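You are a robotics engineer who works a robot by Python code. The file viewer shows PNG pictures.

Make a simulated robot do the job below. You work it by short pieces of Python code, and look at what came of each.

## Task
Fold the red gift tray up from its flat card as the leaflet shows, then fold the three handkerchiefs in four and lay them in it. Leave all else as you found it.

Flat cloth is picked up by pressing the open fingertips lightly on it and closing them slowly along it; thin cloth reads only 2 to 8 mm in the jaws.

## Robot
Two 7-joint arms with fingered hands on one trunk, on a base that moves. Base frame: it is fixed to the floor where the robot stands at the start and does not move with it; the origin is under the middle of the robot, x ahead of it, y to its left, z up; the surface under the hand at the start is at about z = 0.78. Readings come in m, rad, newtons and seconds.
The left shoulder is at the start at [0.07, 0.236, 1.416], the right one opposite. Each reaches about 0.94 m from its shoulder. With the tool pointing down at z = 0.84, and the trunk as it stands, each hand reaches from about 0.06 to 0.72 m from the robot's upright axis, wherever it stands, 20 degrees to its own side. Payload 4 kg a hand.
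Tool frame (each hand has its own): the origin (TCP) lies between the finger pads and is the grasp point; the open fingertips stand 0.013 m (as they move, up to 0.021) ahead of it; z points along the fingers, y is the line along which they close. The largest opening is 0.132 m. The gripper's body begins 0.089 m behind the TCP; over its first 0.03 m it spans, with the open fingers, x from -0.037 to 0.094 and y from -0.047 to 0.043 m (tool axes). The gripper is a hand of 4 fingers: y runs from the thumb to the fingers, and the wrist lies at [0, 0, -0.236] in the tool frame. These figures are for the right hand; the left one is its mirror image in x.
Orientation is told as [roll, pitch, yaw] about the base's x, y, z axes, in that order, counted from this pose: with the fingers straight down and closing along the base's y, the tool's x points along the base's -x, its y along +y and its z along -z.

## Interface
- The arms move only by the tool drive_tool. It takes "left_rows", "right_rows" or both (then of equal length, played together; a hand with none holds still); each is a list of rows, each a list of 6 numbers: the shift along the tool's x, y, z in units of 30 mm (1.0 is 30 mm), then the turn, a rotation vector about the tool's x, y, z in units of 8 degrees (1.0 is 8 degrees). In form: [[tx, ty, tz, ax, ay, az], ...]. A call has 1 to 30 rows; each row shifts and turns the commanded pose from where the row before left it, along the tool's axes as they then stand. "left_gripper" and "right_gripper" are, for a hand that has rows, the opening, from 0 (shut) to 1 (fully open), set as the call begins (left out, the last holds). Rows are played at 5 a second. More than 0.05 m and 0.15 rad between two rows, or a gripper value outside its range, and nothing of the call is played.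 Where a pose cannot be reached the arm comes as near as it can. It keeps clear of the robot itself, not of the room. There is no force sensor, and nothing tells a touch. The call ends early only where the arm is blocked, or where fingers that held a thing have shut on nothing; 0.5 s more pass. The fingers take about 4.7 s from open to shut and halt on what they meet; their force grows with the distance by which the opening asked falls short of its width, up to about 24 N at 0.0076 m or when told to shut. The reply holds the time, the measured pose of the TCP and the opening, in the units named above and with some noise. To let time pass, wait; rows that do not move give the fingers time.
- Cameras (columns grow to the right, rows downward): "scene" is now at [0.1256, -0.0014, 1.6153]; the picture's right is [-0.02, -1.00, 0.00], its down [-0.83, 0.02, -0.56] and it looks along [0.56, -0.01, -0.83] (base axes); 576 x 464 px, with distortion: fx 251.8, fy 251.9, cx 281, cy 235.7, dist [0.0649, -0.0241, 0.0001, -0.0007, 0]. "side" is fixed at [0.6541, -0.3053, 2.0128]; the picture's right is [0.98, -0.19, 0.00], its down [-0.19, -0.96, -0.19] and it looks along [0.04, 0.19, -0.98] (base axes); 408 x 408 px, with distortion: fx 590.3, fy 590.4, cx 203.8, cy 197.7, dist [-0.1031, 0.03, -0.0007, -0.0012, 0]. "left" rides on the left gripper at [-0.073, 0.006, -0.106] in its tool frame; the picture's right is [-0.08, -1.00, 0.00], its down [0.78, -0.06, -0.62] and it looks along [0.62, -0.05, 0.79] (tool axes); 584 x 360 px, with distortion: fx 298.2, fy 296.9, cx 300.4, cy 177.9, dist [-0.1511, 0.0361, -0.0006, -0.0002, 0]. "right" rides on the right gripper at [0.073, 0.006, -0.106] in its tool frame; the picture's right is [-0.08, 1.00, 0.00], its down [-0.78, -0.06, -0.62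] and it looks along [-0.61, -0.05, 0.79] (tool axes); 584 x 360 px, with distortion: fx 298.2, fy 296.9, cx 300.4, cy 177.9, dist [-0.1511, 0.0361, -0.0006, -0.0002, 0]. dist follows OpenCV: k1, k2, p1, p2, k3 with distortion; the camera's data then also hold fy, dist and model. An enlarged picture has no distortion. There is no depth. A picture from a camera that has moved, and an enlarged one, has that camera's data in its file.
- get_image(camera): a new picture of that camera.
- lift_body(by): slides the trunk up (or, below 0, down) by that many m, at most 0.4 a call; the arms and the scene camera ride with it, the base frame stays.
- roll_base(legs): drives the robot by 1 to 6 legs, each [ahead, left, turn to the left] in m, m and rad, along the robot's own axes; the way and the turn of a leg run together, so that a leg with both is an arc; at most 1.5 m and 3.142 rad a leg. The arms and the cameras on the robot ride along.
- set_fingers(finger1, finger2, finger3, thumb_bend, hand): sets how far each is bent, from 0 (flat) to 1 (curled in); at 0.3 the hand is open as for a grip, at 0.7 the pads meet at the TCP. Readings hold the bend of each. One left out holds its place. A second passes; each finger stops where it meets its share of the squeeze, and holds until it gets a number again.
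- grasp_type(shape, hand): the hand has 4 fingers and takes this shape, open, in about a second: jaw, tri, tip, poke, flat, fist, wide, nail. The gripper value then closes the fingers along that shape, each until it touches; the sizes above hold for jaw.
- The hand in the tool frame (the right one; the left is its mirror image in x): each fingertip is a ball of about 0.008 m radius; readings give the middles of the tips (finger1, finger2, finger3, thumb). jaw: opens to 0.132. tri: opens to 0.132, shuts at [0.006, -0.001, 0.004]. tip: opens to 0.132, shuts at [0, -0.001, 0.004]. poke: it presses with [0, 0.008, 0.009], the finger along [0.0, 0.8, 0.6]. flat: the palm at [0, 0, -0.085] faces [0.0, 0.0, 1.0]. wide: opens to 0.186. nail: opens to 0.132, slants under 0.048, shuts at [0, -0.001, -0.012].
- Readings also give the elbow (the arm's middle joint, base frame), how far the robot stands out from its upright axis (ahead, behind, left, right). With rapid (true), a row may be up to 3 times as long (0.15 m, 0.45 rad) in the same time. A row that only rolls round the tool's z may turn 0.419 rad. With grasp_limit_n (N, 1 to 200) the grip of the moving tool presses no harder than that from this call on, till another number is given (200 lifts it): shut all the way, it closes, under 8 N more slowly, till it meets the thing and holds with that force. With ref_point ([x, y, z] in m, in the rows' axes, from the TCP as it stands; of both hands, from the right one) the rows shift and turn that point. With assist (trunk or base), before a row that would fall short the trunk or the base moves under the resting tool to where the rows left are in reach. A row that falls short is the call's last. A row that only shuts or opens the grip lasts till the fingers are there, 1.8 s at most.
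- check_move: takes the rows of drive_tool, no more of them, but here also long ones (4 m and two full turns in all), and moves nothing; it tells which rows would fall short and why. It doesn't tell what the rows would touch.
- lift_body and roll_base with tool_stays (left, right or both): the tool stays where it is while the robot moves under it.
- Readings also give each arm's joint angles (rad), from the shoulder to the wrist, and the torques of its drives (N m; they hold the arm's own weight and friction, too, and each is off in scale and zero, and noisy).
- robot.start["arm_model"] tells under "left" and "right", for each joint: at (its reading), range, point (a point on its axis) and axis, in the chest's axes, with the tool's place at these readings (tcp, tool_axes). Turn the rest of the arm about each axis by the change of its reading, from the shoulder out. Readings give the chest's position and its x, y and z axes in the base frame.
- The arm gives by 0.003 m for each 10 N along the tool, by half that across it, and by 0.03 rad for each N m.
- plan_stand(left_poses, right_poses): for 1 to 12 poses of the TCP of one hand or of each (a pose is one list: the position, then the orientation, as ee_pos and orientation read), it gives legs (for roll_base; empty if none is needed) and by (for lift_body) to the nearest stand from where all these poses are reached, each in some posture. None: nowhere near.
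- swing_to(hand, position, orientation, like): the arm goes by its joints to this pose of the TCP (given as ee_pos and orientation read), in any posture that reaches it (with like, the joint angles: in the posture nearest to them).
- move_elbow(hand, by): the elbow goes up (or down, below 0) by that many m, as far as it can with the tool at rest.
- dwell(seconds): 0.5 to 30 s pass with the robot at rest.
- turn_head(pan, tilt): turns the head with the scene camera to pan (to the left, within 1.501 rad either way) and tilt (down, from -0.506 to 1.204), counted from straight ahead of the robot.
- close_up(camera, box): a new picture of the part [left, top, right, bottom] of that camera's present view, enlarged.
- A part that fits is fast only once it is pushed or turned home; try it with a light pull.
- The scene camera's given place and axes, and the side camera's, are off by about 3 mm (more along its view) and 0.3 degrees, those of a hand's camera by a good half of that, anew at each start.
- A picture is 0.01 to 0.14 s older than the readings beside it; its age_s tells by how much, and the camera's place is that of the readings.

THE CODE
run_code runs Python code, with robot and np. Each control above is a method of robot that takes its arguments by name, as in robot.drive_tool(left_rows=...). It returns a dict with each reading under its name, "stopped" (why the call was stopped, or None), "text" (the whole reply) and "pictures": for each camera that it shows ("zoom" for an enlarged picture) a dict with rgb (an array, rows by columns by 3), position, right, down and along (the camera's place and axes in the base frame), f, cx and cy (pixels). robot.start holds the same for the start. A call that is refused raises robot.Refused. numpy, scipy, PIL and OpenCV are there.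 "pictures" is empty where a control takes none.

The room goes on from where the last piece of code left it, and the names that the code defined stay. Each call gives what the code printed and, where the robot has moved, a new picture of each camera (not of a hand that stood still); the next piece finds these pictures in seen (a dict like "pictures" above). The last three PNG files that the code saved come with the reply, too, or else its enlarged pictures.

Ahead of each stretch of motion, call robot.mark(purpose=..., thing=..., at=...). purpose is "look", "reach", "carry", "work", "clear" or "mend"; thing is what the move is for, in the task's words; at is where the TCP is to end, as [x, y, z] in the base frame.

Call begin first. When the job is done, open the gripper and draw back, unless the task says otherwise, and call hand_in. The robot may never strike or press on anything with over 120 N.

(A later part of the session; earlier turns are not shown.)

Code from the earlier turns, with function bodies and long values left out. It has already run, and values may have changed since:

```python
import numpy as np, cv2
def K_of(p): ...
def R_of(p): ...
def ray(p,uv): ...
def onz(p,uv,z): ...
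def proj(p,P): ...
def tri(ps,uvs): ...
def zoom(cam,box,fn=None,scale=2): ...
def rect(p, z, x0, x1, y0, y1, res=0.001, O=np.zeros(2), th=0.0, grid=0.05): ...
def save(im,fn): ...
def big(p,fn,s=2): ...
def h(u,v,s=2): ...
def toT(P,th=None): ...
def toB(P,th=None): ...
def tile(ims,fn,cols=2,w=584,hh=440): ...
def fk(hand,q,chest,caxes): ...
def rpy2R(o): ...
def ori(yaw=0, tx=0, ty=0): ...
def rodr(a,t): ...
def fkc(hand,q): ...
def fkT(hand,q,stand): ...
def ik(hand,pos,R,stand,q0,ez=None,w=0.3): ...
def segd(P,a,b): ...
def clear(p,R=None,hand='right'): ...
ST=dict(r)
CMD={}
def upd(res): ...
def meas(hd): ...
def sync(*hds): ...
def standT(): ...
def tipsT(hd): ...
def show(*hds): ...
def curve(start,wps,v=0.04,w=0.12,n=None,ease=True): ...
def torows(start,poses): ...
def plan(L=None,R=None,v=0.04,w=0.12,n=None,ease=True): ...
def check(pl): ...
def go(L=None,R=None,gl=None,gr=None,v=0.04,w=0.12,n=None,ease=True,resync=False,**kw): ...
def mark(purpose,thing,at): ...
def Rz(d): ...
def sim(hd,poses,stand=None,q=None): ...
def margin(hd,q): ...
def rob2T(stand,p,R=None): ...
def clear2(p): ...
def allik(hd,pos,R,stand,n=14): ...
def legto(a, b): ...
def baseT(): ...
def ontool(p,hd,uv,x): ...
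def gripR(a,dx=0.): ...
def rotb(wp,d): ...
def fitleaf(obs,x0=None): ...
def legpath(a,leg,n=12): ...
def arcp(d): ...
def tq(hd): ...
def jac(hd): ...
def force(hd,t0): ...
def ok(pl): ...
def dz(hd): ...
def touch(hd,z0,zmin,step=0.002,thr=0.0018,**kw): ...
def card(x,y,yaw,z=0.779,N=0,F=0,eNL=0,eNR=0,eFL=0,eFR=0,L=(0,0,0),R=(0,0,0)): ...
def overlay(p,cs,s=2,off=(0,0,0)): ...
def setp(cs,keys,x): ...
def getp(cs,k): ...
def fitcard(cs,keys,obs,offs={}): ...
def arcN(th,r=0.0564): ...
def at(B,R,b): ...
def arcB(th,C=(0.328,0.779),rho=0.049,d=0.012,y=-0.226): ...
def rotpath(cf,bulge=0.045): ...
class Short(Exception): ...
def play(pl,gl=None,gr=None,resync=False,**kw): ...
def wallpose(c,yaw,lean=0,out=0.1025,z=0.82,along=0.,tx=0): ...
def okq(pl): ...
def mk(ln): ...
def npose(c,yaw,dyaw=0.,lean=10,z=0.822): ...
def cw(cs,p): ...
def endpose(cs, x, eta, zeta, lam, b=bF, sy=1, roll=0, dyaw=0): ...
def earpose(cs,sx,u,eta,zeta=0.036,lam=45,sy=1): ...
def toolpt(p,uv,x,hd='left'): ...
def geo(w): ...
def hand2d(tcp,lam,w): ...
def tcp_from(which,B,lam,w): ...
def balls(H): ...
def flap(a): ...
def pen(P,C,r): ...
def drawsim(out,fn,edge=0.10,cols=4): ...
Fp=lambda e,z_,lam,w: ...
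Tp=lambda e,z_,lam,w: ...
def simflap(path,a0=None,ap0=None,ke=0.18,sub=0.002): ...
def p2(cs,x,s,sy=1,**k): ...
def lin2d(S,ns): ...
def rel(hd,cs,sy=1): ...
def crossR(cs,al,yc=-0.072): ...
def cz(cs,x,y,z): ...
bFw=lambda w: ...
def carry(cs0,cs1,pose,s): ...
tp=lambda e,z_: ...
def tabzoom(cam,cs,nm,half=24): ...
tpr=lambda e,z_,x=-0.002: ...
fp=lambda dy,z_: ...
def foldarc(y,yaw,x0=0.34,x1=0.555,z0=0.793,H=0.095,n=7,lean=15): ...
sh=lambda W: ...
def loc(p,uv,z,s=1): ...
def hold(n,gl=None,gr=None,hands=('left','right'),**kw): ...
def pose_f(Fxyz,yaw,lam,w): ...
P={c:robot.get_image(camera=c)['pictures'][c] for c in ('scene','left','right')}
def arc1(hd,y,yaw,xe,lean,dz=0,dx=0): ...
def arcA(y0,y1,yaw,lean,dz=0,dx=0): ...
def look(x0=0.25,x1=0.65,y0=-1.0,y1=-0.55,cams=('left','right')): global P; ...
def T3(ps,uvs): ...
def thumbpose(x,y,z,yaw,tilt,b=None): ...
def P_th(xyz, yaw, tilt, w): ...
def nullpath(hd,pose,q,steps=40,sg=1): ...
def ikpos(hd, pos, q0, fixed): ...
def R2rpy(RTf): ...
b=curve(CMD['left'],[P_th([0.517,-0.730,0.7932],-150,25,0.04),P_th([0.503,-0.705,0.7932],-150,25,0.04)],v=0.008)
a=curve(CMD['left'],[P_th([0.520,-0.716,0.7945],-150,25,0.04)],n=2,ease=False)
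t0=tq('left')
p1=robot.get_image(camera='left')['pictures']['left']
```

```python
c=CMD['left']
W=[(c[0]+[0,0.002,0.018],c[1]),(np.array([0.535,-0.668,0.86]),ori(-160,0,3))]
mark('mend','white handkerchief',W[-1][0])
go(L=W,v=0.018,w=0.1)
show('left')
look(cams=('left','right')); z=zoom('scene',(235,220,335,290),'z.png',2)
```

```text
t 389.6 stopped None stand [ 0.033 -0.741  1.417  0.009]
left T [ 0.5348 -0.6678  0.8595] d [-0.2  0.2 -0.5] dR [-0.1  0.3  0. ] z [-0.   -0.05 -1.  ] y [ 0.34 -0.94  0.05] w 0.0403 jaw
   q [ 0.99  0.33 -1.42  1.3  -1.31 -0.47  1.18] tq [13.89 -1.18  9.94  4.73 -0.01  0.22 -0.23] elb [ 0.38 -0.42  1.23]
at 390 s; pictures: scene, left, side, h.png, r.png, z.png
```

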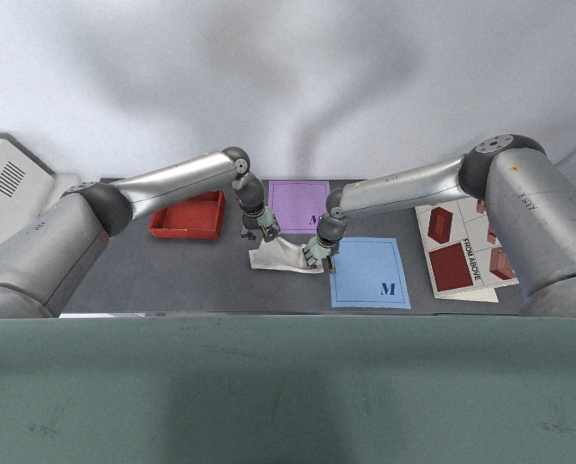

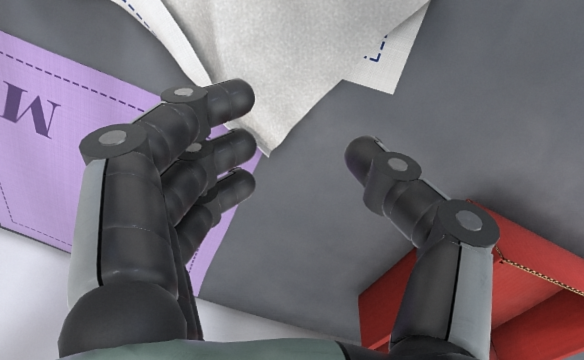

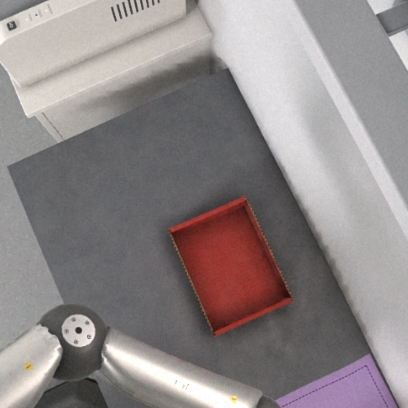

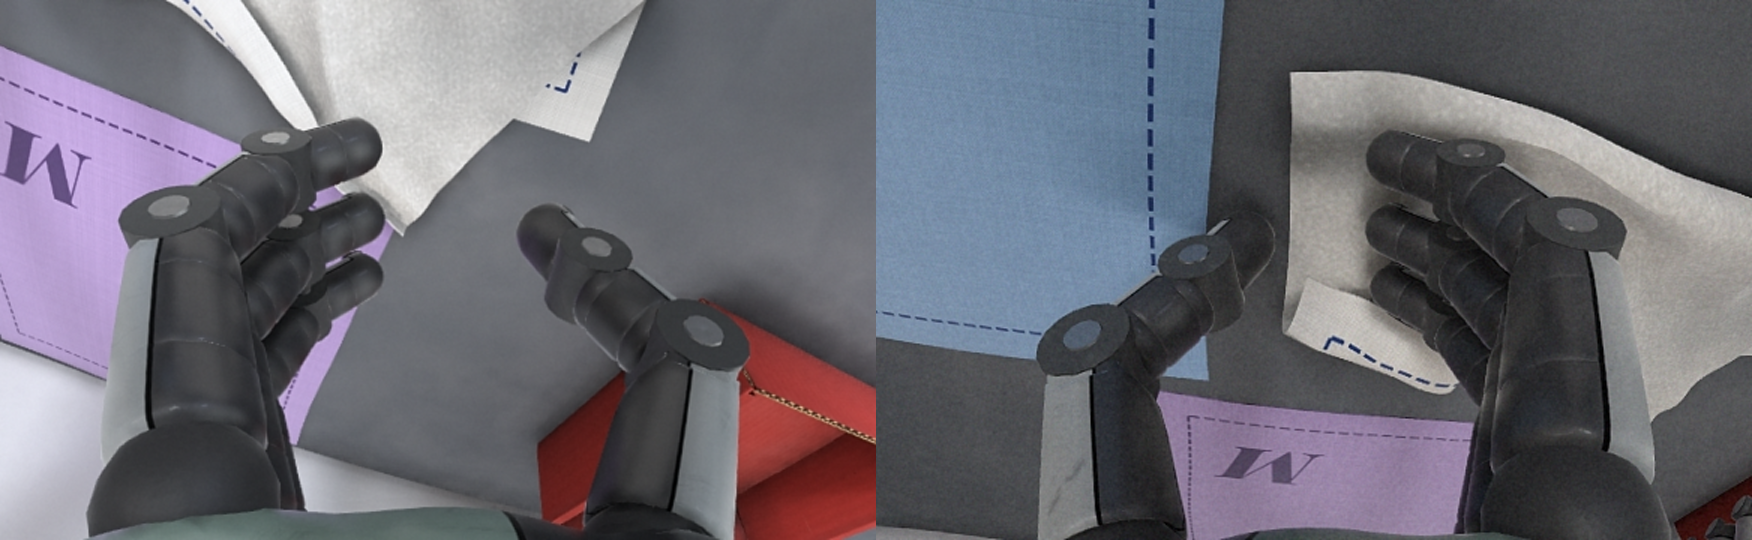

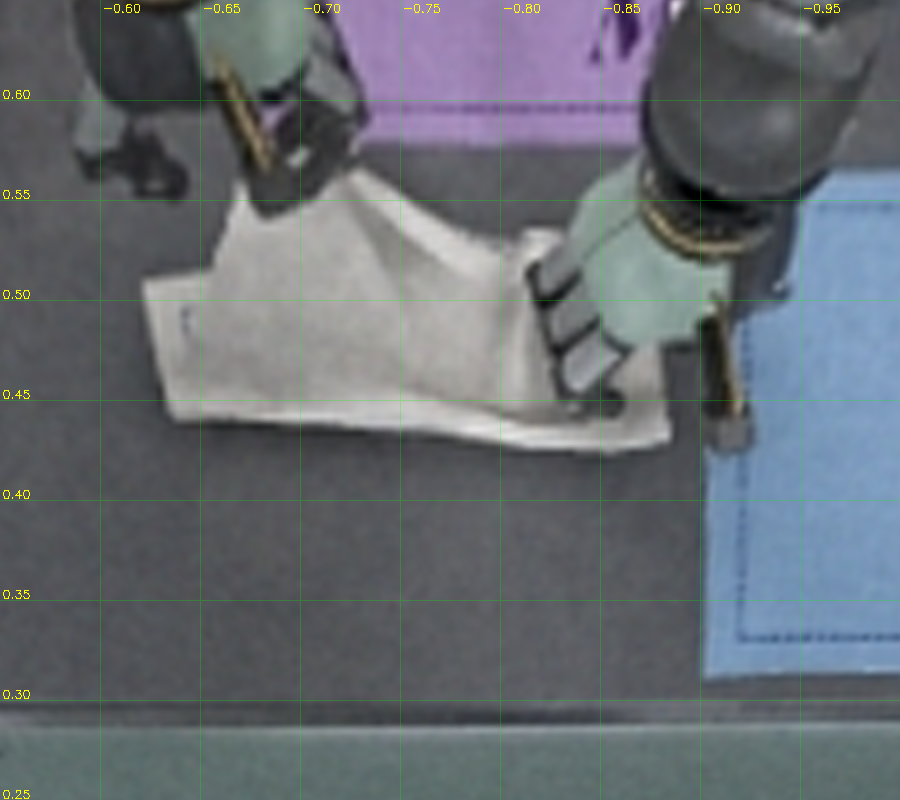

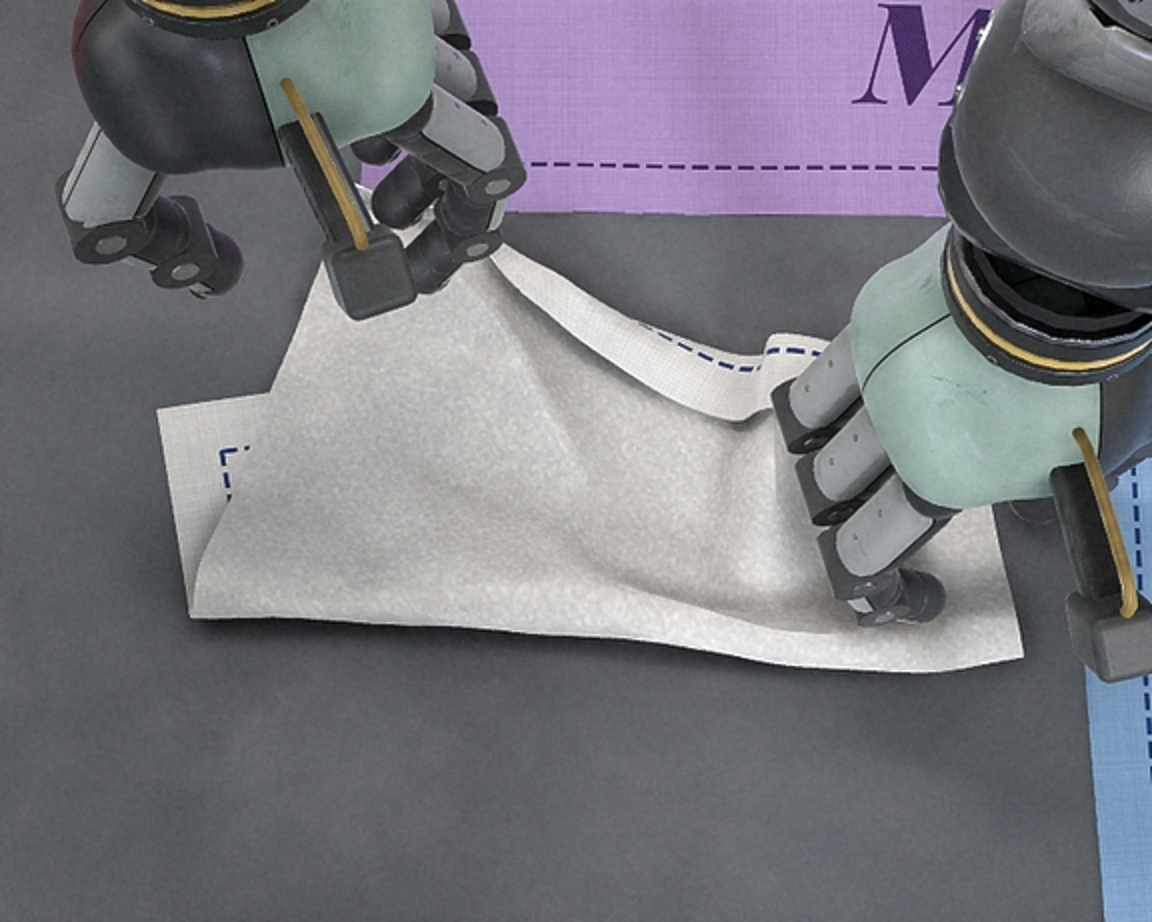

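```python
zl=zoom('left',(200,20,440,180),'z.png',2)
for nm,uv in (('top corner',(404,236)),('top hem/bottom far hem',(513,120)),('bottom corner',(590,141)),('top hem mid',(450,182)),('purple near-left?',(398,232))):
    print(nm,loc(P['left'],uv,0.7795,1.5))
print('scene top corner',loc(z,(358,186),0.777,2),'bottom corner',loc(z,(157,409),0.776,2),'fold L',loc(z,(191,617),0.778,2),'fold R',loc(z,(1024,657),0.778,2))
mark('mend','white handkerchief',CMD['left'][0])
upd(robot.grasp_type(shape='tip',hand='left')); print(np.round(ST['left_fingertips'],4),ST['left_bend'],ST['left_gripper_width'])
```

```text
top corner [ 0.5929 -0.6716  0.7795]
top hem/bottom far hem [ 0.5171 -0.6511  0.7795]
bottom corner [ 0.5102 -0.6164  0.7795]
top hem mid [ 0.5556 -0.6631  0.7795]
purple near-left? [ 0.592  -0.6752  0.7795]
scene top corner [ 0.5857 -0.6822  0.777 ] bottom corner [ 0.5073 -0.6221  0.776 ] fold L [ 0.4386 -0.6369  0.778 ] fold R [ 0.4274 -0.8859  0.778 ]
[[-0.0228  0.0964 -0.0068]
 [ 0.0002  0.0726  0.006 ]
 [ 0.0232  0.1    -0.0099]
 [ 0.0006 -0.0708  0.005 ]] [0.07, 0.31, 0.05, 0.32] 0.1314
at 391 s; pictures: scene, left, side, z.png
```

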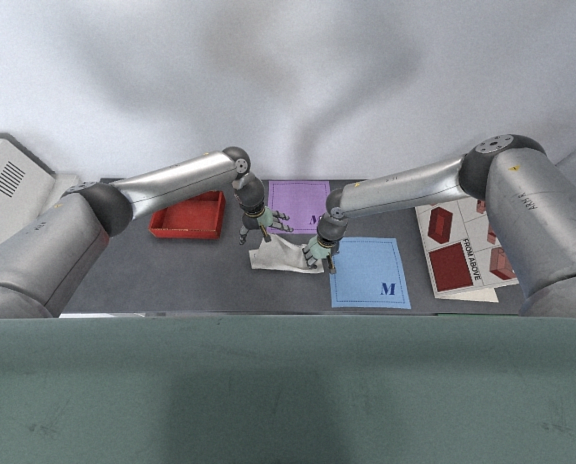

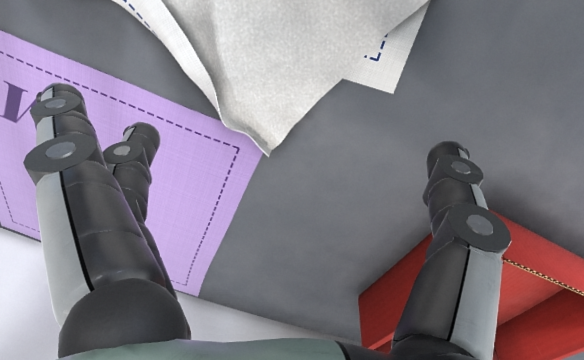

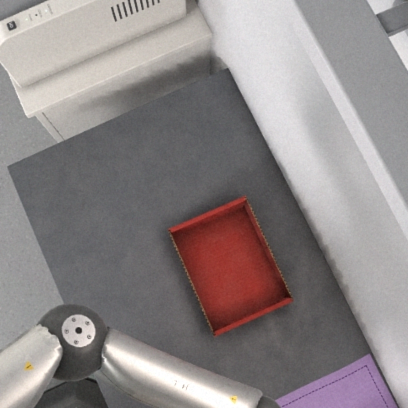

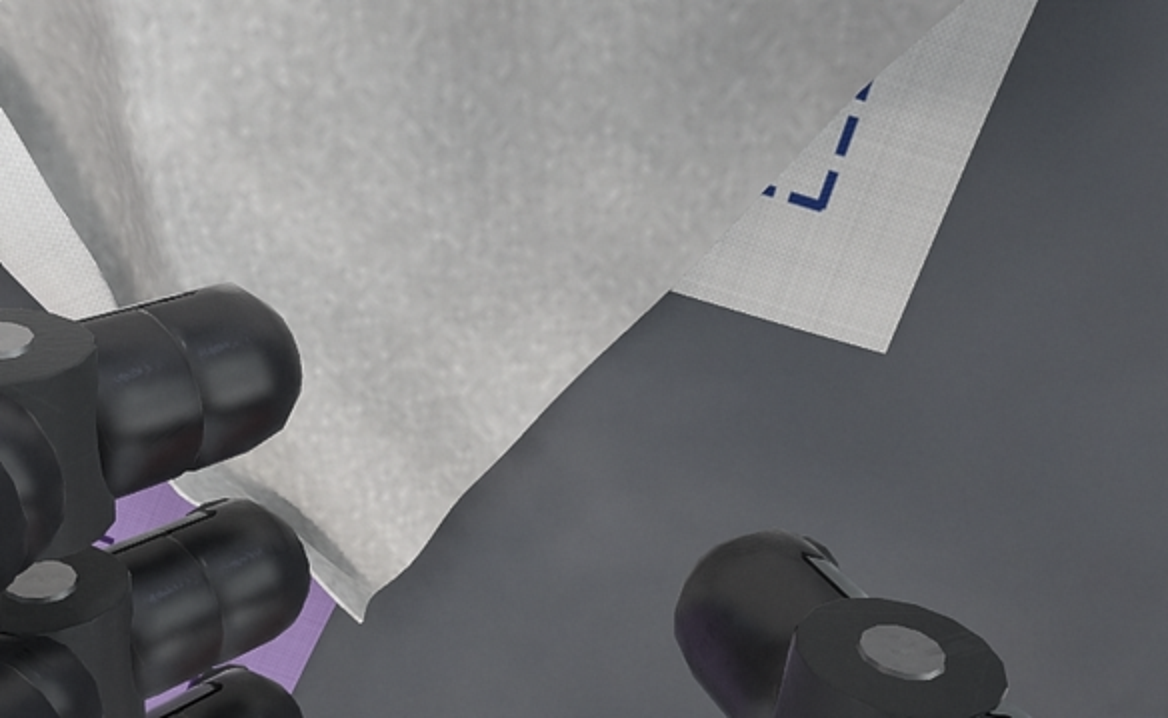

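```python
G=pose_f([0.5495,-0.688,0.7870],-197,4,0.022)
a=curve(CMD['left'],[(G[0]+[0,0,0.02],G[1])],n=17)
b=curve(a[-1],[G],n=4,ease=False)
pl={'left':a+b}; print(okq(pl))
mark('mend','white handkerchief',G[0])
play({'left':a+b},gl=0.022/0.132)
show('left'); print(np.round(tipsT('left'),4))
p=robot.get_image(camera='left')['pictures']['left']; big(p,'l.png',2)
```

```text
(True, '')
t 395.1 stopped None stand [ 0.03  -0.741  1.417  0.009]
left T [ 0.5556 -0.6694  0.7942] d [0.6 0.7 3.5] dR [ 0.2 -0.2  0.1] z [-0.02 -0.06 -1.  ] y [-0.29 -0.95  0.06] w 0.0226 tip
   q [ 1.01  0.21 -1.61  0.98 -1.09 -0.3   0.38] tq [10.62 -2.59  5.72  3.08  0.98  0.55 -0.24] elb [ 0.39 -0.46  1.23]
[[ 0.5049 -0.7576  0.8095]
 [ 0.5502 -0.6879  0.7903]
 [ 0.5487 -0.772   0.8115]
 [ 0.5608 -0.6514  0.7907]]
at 395 s; pictures: scene, left, side, l.png
```

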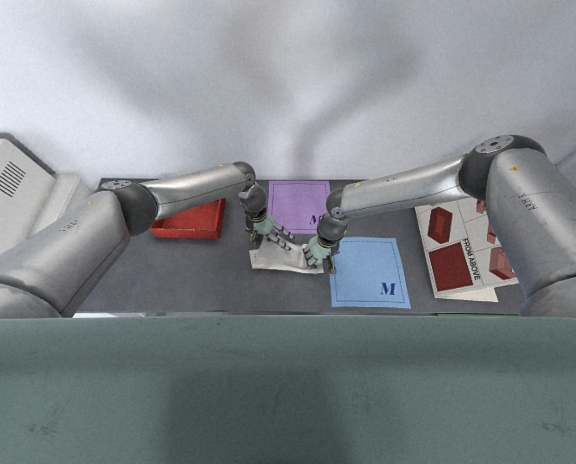

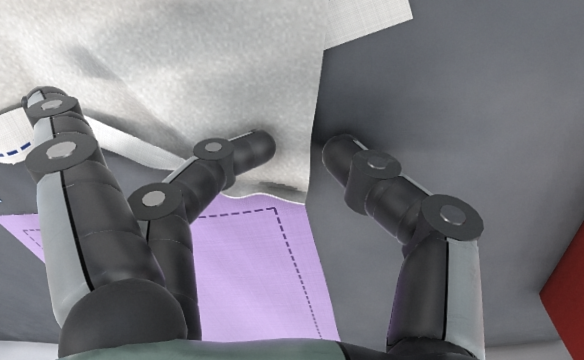

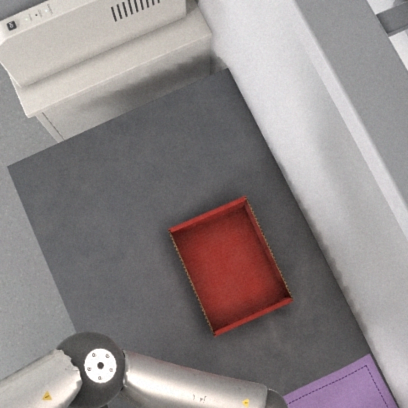

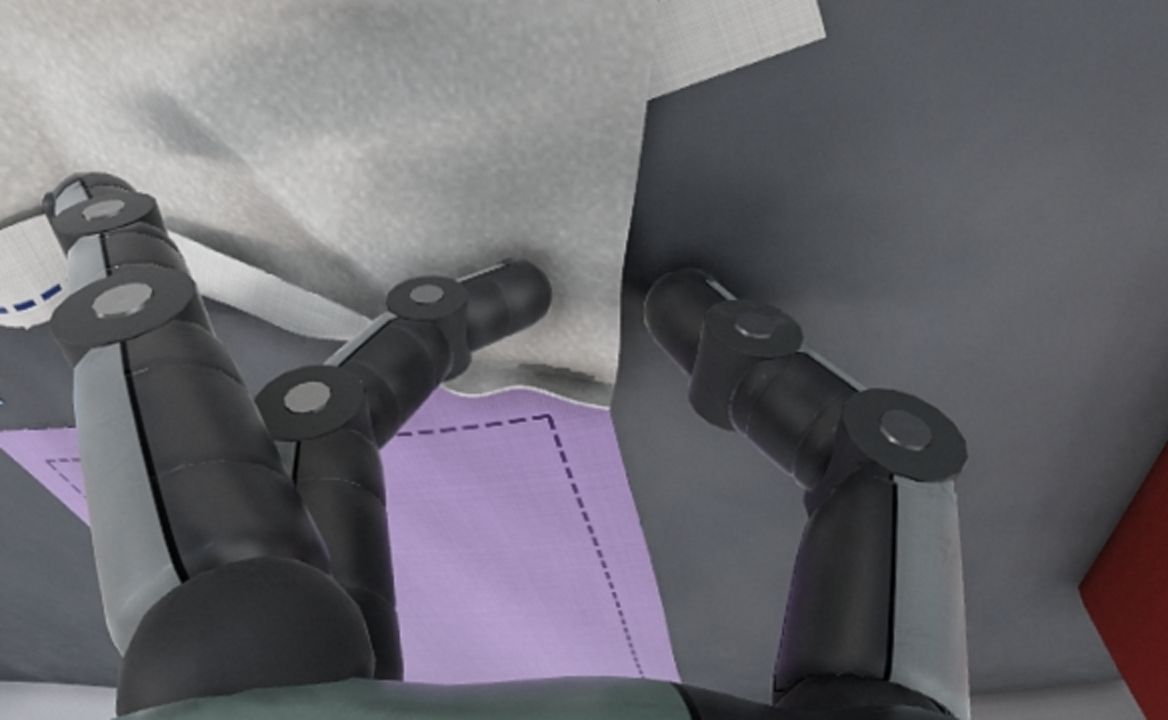

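```python
G2=pose_f([0.5495,-0.688,0.7893],-197,8,0.022)
mark('mend','white handkerchief',G2[0])
go(L=[G2],n=2,ease=False); show('left'); print(np.round(tipsT('left'),4))
G3=(G2[0]+[0,0,-0.0005],Rz(-197+90)@ori(-90,-9,0))
play({'left':[G3]*7},gl=0,grasp_limit_n=10)
show('left'); print(np.round(tipsT('left'),4),ST['left_bend'])
p=robot.get_image(camera='left')['pictures']['left']; big(p,'l.png',2)
```

```text
t 395.9 stopped None stand [ 0.03  -0.74   1.417  0.009]
left T [ 0.5561 -0.6688  0.7954] d [1.1 1.  3.7] dR [ 0.7 -0.3  0.1] z [-0.03 -0.12 -0.99] y [-0.29 -0.95  0.13] w 0.0226 tip
   q [ 1.    0.24 -1.59  0.99 -1.07 -0.25  0.35] tq [11.15 -1.94  6.18  2.53  1.06  0.52 -0.11] elb [ 0.39 -0.45  1.23]
[[ 0.5058 -0.756   0.8168]
 [ 0.5507 -0.6875  0.7927]
 [ 0.5496 -0.7702  0.8189]
 [ 0.5613 -0.6511  0.7907]]
t 397.8 stopped None stand [ 0.031 -0.74   1.417  0.009]
left T [ 0.5582 -0.6683  0.7954] d [3.2 1.5 4.2] dR [ 0.5 -0.3  0.2] z [-0.04 -0.14 -0.99] y [-0.29 -0.95  0.15] w 0.0 tip
   q [ 1.    0.25 -1.58  0.98 -1.06 -0.22  0.33] tq [ 9.31 -2.51  5.37  4.07  0.42  0.81 -0.08] elb [ 0.39 -0.45  1.23]
[[ 0.5079 -0.7535  0.8183]
 [ 0.5565 -0.6753  0.7898]
 [ 0.552  -0.7688  0.8204]
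 [ 0.5603 -0.6622  0.7909]] [0.04, 0.7, 0.02, 0.7]
at 398 s; pictures: scene, left, side, l.png
```

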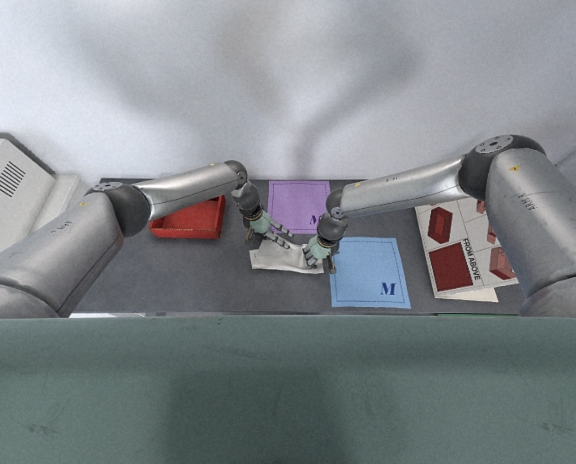

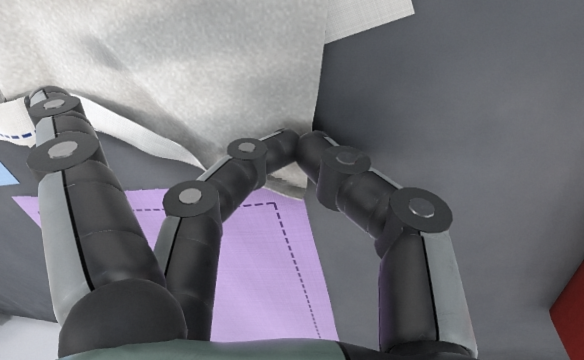

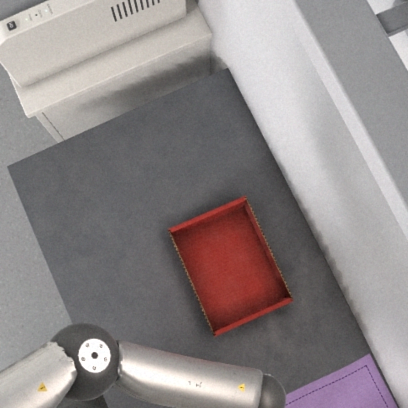

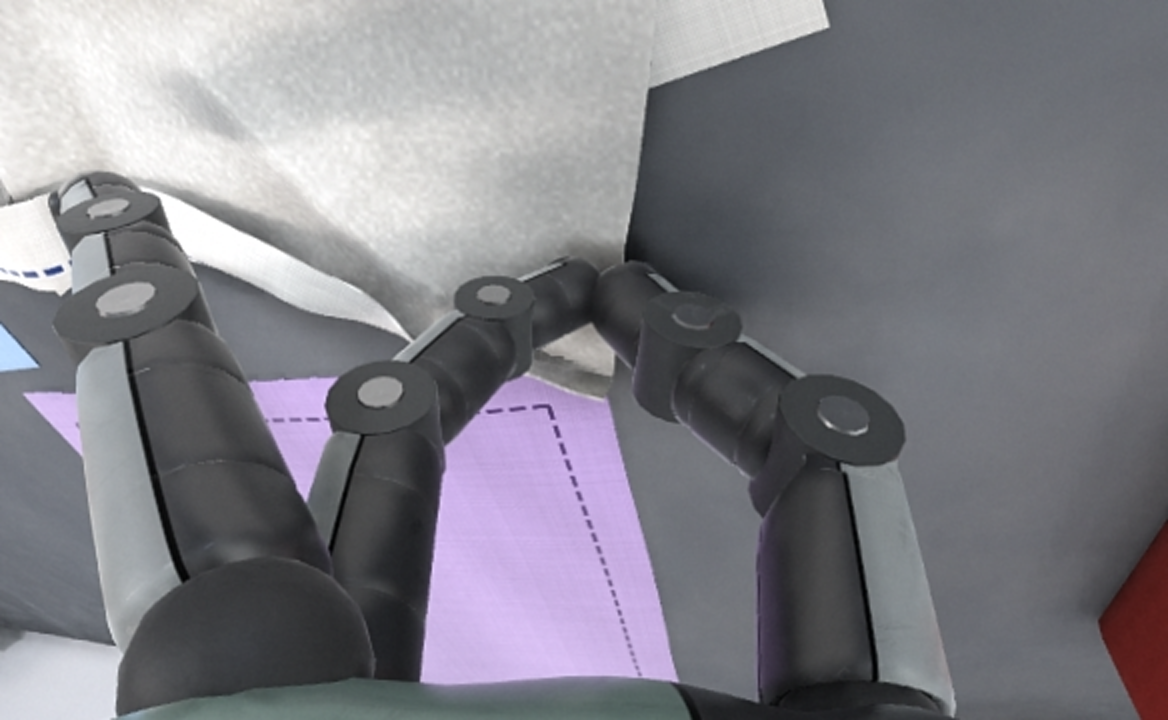

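```python
G=pose_f([0.549,-0.691,0.7886],-197,3,0.026)
up=(CMD['left'][0]+[0,0,0.010],CMD['left'][1])
mark('mend','white handkerchief',G[0])
play({'left':[up]})
a=curve(up,[(G[0]+[0,0,0.010],G[1])],n=5)+curve((G[0]+[0,0,0.010],G[1]),[G],n=2,ease=False)
play({'left':a},gl=0.026/0.132)
show('left'); print(np.round(tipsT('left'),4))
p1=robot.get_image(camera='left')['pictures']['left']; big(p1,'l.png',2)
```

```text
t 400.7 stopped None stand [ 0.031 -0.741  1.416  0.009]
left T [ 0.5559 -0.6711  0.7942] d [0.8 0.1 1.7] dR [ 0.2 -0.1  0.3] z [-0.01 -0.05 -1.  ] y [-0.29 -0.96  0.05] w 0.0258 tip
   q [ 1.02  0.2  -1.65  0.98 -1.09 -0.29  0.42] tq [11.49 -1.92  6.76  2.26  0.42  0.33 -0.09] elb [ 0.39 -0.47  1.23]
[[ 0.5039 -0.7621  0.8132]
 [ 0.5501 -0.6916  0.7902]
 [ 0.5484 -0.7761  0.8111]
 [ 0.5623 -0.6511  0.7903]]
at 401 s; pictures: scene, left, side, l.png
```

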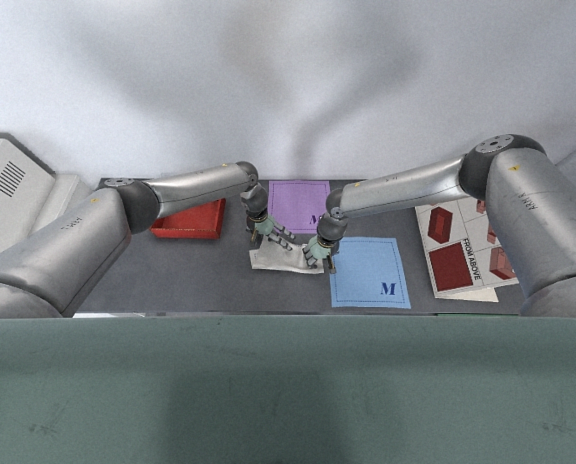

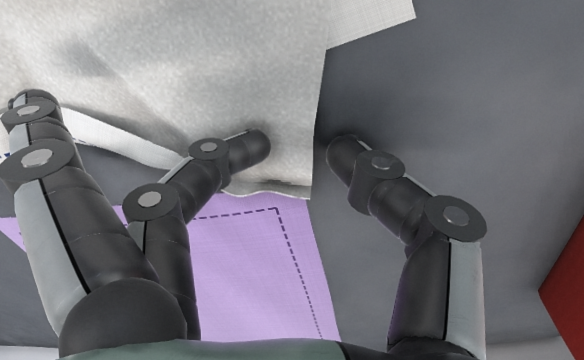

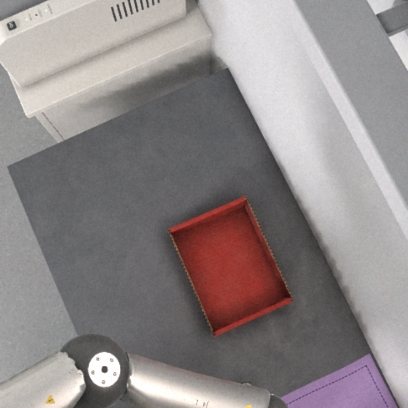

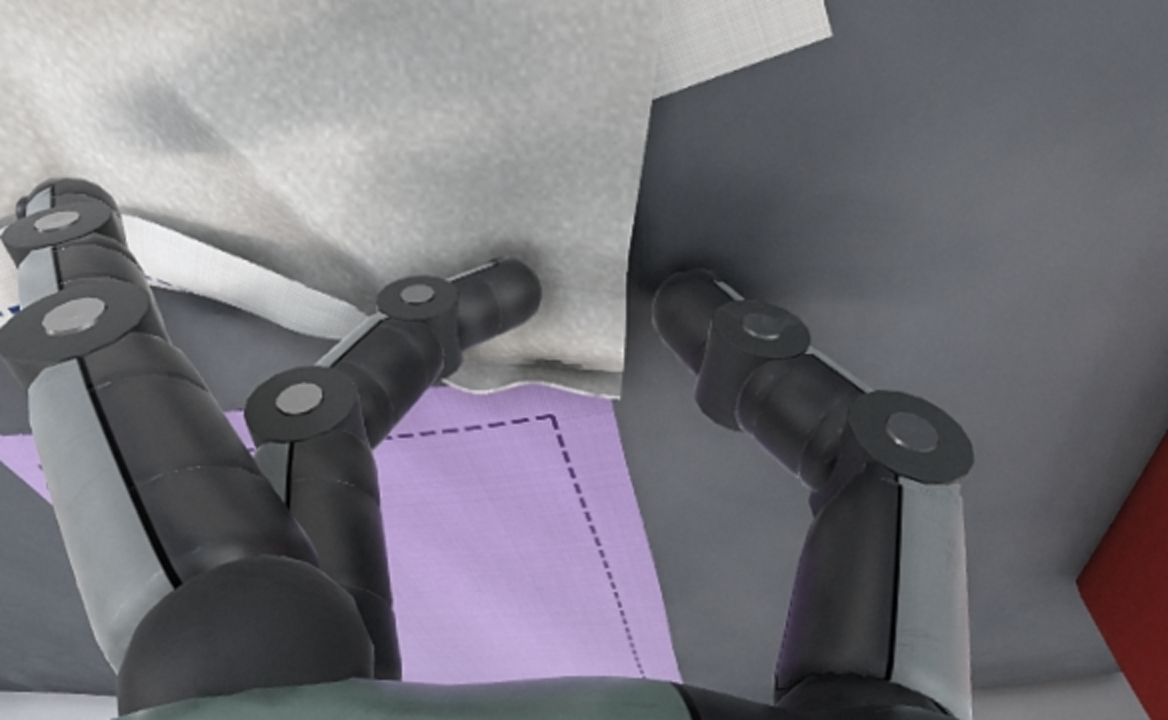

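```python
play({'left':[G]*8},gl=0)
show('left'); print(np.round(tipsT('left'),4),ST['left_bend'])
p=robot.get_image(camera='left')['pictures']['left']; big(p,'l.png',2)
```

```text
t 405.0 stopped None stand [ 0.032 -0.741  1.416  0.009]
left T [ 0.5571 -0.6708  0.7948] d [2.  0.4 2.3] dR [ 0.  -0.1  0.2] z [-0.01 -0.05 -1.  ] y [-0.29 -0.96  0.05] w 0.0 tip
   q [ 1.03  0.2  -1.64  0.98 -1.09 -0.29  0.42] tq [10.44 -1.9   6.49  3.41  0.33  0.63 -0.11] elb [ 0.39 -0.46  1.24]
[[ 0.513  -0.7377  0.7951]
 [ 0.5561 -0.6754  0.7888]
 [ 0.5567 -0.753   0.7951]
 [ 0.5589 -0.6638  0.7906]] [0.27, 0.71, 0.25, 0.7]
at 405 s; pictures: scene, left, side, l.png
```

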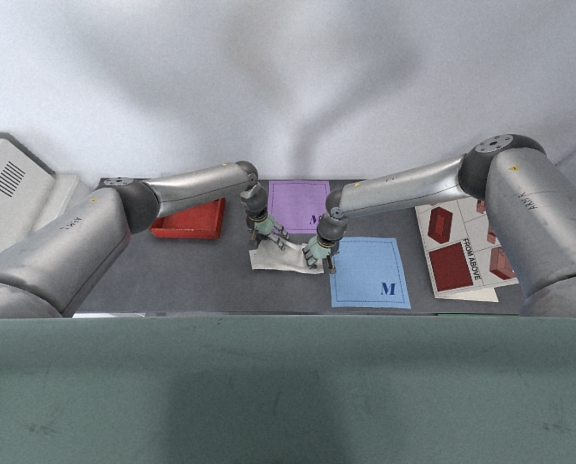

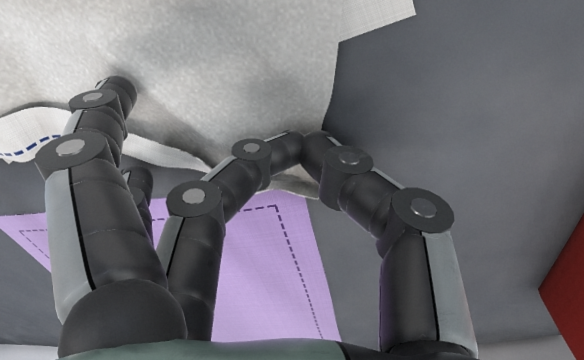

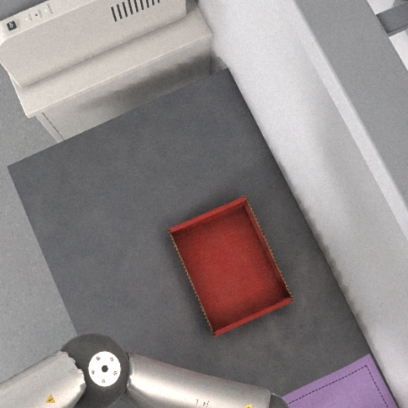

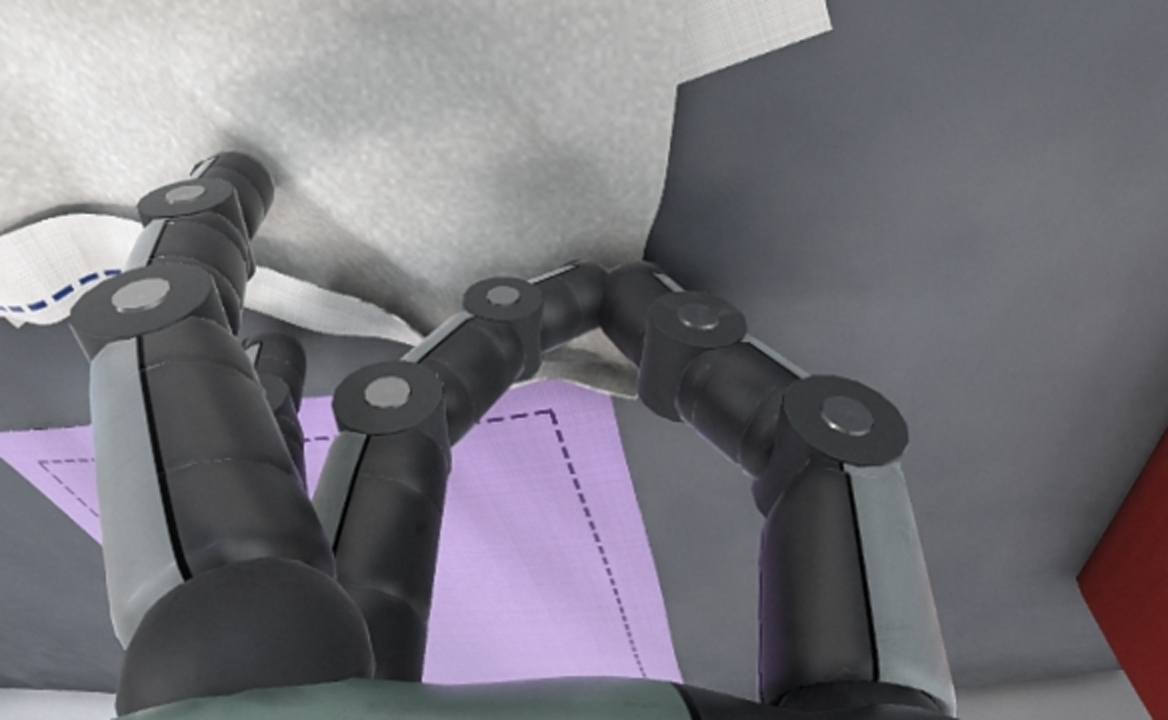

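```python
mark('mend','white handkerchief',G[0]+[0,0,0.018])
go(L=[G[0]+np.array([-0.003,0.002,0.018])],n=3,ease=False)
show('left'); print(np.round(tipsT('left'),4),ST['left_bend'])
p=robot.get_image(camera='left')['pictures']['left']; big(p,'l.png',2)
```

```text
t 406.1 stopped None stand [ 0.033 -0.741  1.416  0.009]
left T [ 0.5521 -0.6694  0.8092] d [ 0.  -0.2 -1.3] dR [-0.1  0.   0.2] z [-0.02 -0.05 -1.  ] y [-0.29 -0.96  0.05] w 0.0 tip
   q [ 1.04  0.24 -1.63  1.07 -1.12 -0.31  0.46] tq [14.36 -1.29  9.23  2.96 -0.04  0.28 -0.14] elb [ 0.39 -0.45  1.24]
[[ 0.508  -0.7363  0.8097]
 [ 0.5508 -0.6741  0.8022]
 [ 0.5524 -0.7504  0.8093]
 [ 0.5539 -0.6624  0.805 ]] [0.27, 0.71, 0.27, 0.7]
at 406 s; pictures: scene, left, side, l.png
```

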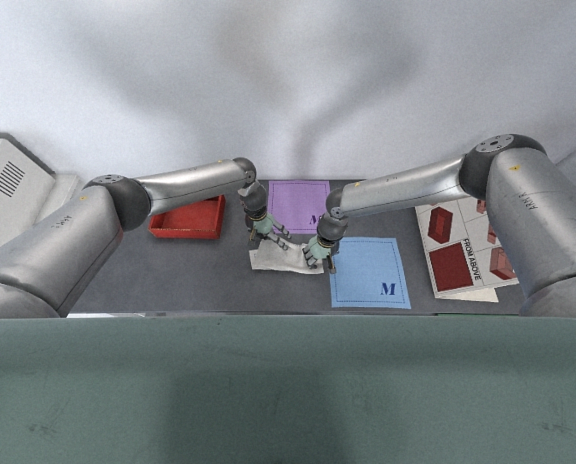

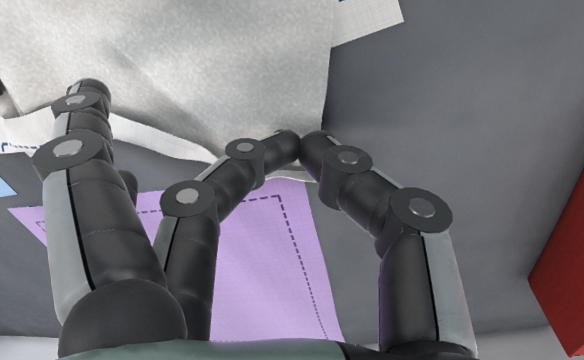

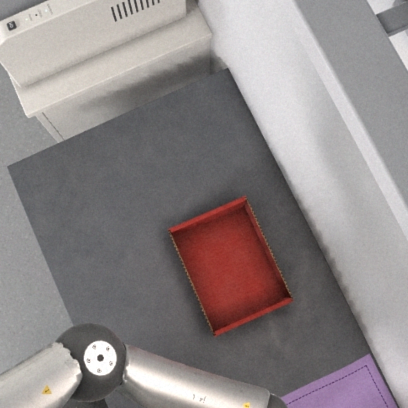

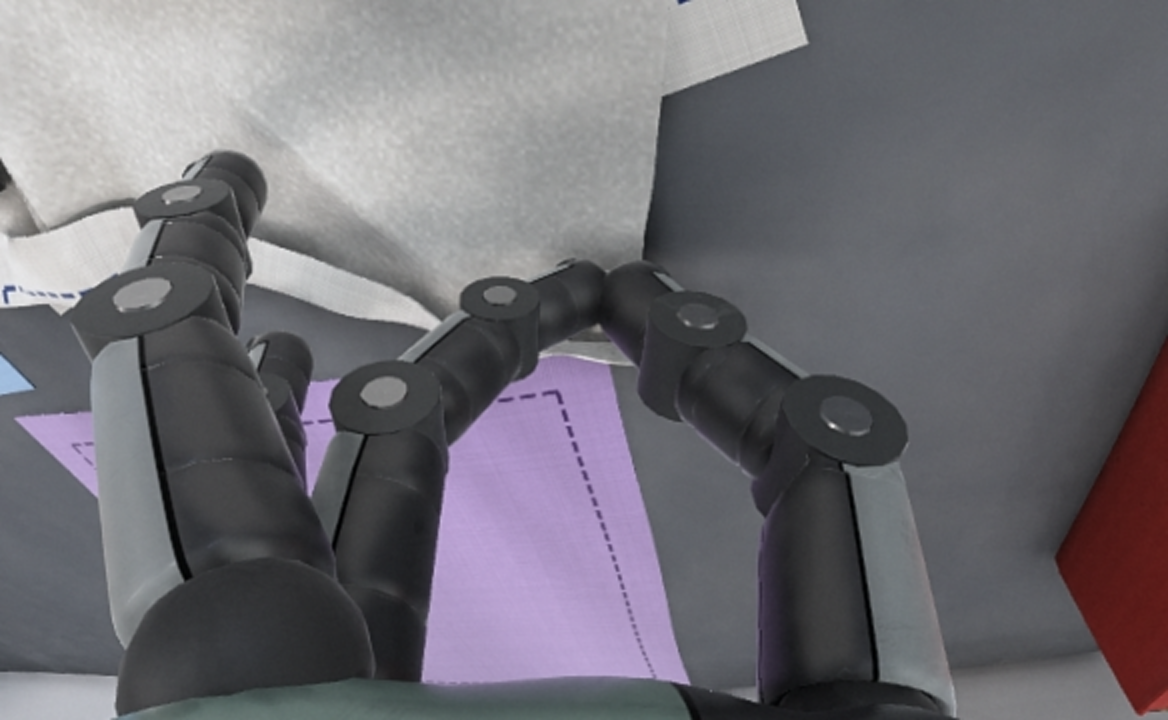

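```python
for nm,uv in (('hem a',(663,97)),('hem b',(645,250)),('crease',(575,340)),('crease2',(440,325)),('bottom corner',(807,43)),('purple edge',(500,370)),('purple left',(622,420))):
    print(nm,loc(p,uv,0.7805,2))
z=zoom('scene',(235,220,335,290),'z.png',2)
```

```text
hem a [ 0.5158 -0.6489  0.7805]
hem b [ 0.5524 -0.6595  0.7805]
crease [ 0.5769 -0.6839  0.7805]
crease2 [ 0.5649 -0.7208  0.7805]
bottom corner [ 0.5098 -0.6172  0.7805]
purple edge [ 0.5837 -0.7087  0.7805]
purple left [ 0.6099 -0.6768  0.7805]
at 408 s; pictures: z.png
```

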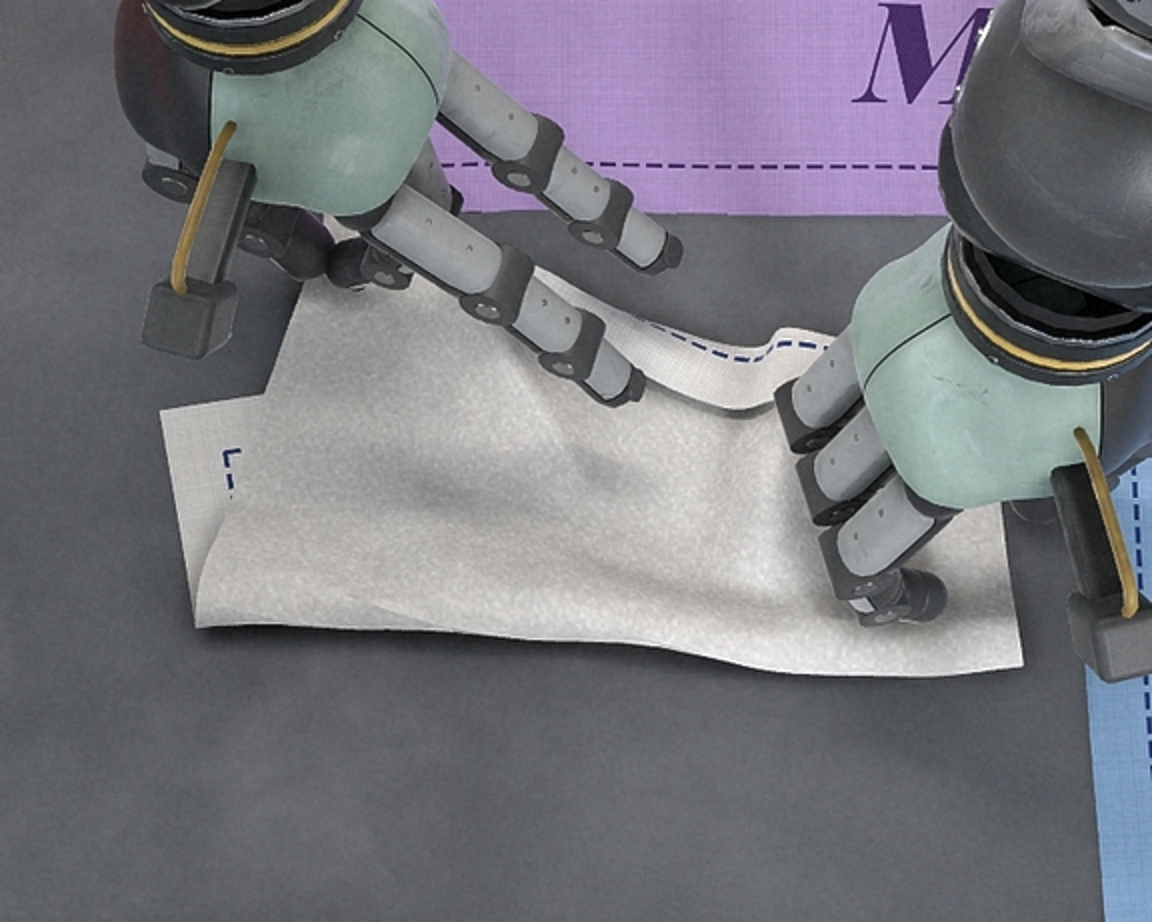

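```python
yw=-190
A0=P_th([0.567,-0.677,0.800],yw,20,0.02); A1=P_th([0.567,-0.677,0.7888],yw,20,0.02)
a=curve(CMD['left'],[A0],n=4)+curve(A0,[A1],n=2,ease=False)
b=curve(A1,[P_th([0.556,-0.655,0.7888],yw,20,0.02),P_th([0.535,-0.637,0.7888],yw,20,0.02)],v=0.007)
mark('mend','white handkerchief',b[-1][0])
play({'left':a+b},gl=0.02/0.132)
show('left'); print(np.round(tipsT('left'),4),ST['left_bend'])
look(cams=('left','right')); z=zoom('scene',(235,220,335,290),'z.png',2)
```

```text
t 411.6 stopped None stand [ 0.032 -0.741  1.416  0.009]
left T [ 0.5336 -0.6545  0.8004] d [ 1.4 -1.7  1.5] dR [-0.1 -0.1 -0.2] z [-0.06 -0.34 -0.94] y [-0.17 -0.92  0.34] w 0.0186 tip
   q [ 0.92  0.44 -1.49  1.16 -0.97 -0.11  0.36] tq [10.7   1.58  6.19  2.07 -0.48  0.13 -0.05] elb [ 0.36 -0.38  1.22]
[[ 0.4948 -0.7408  0.8468]
 [ 0.5307 -0.673   0.8012]
 [ 0.5404 -0.7498  0.8466]
 [ 0.5373 -0.6383  0.7904]] [0.01, 0.64, 0.01, 0.64]
at 412 s; pictures: scene, left, side, h.png, r.png, z.png
```

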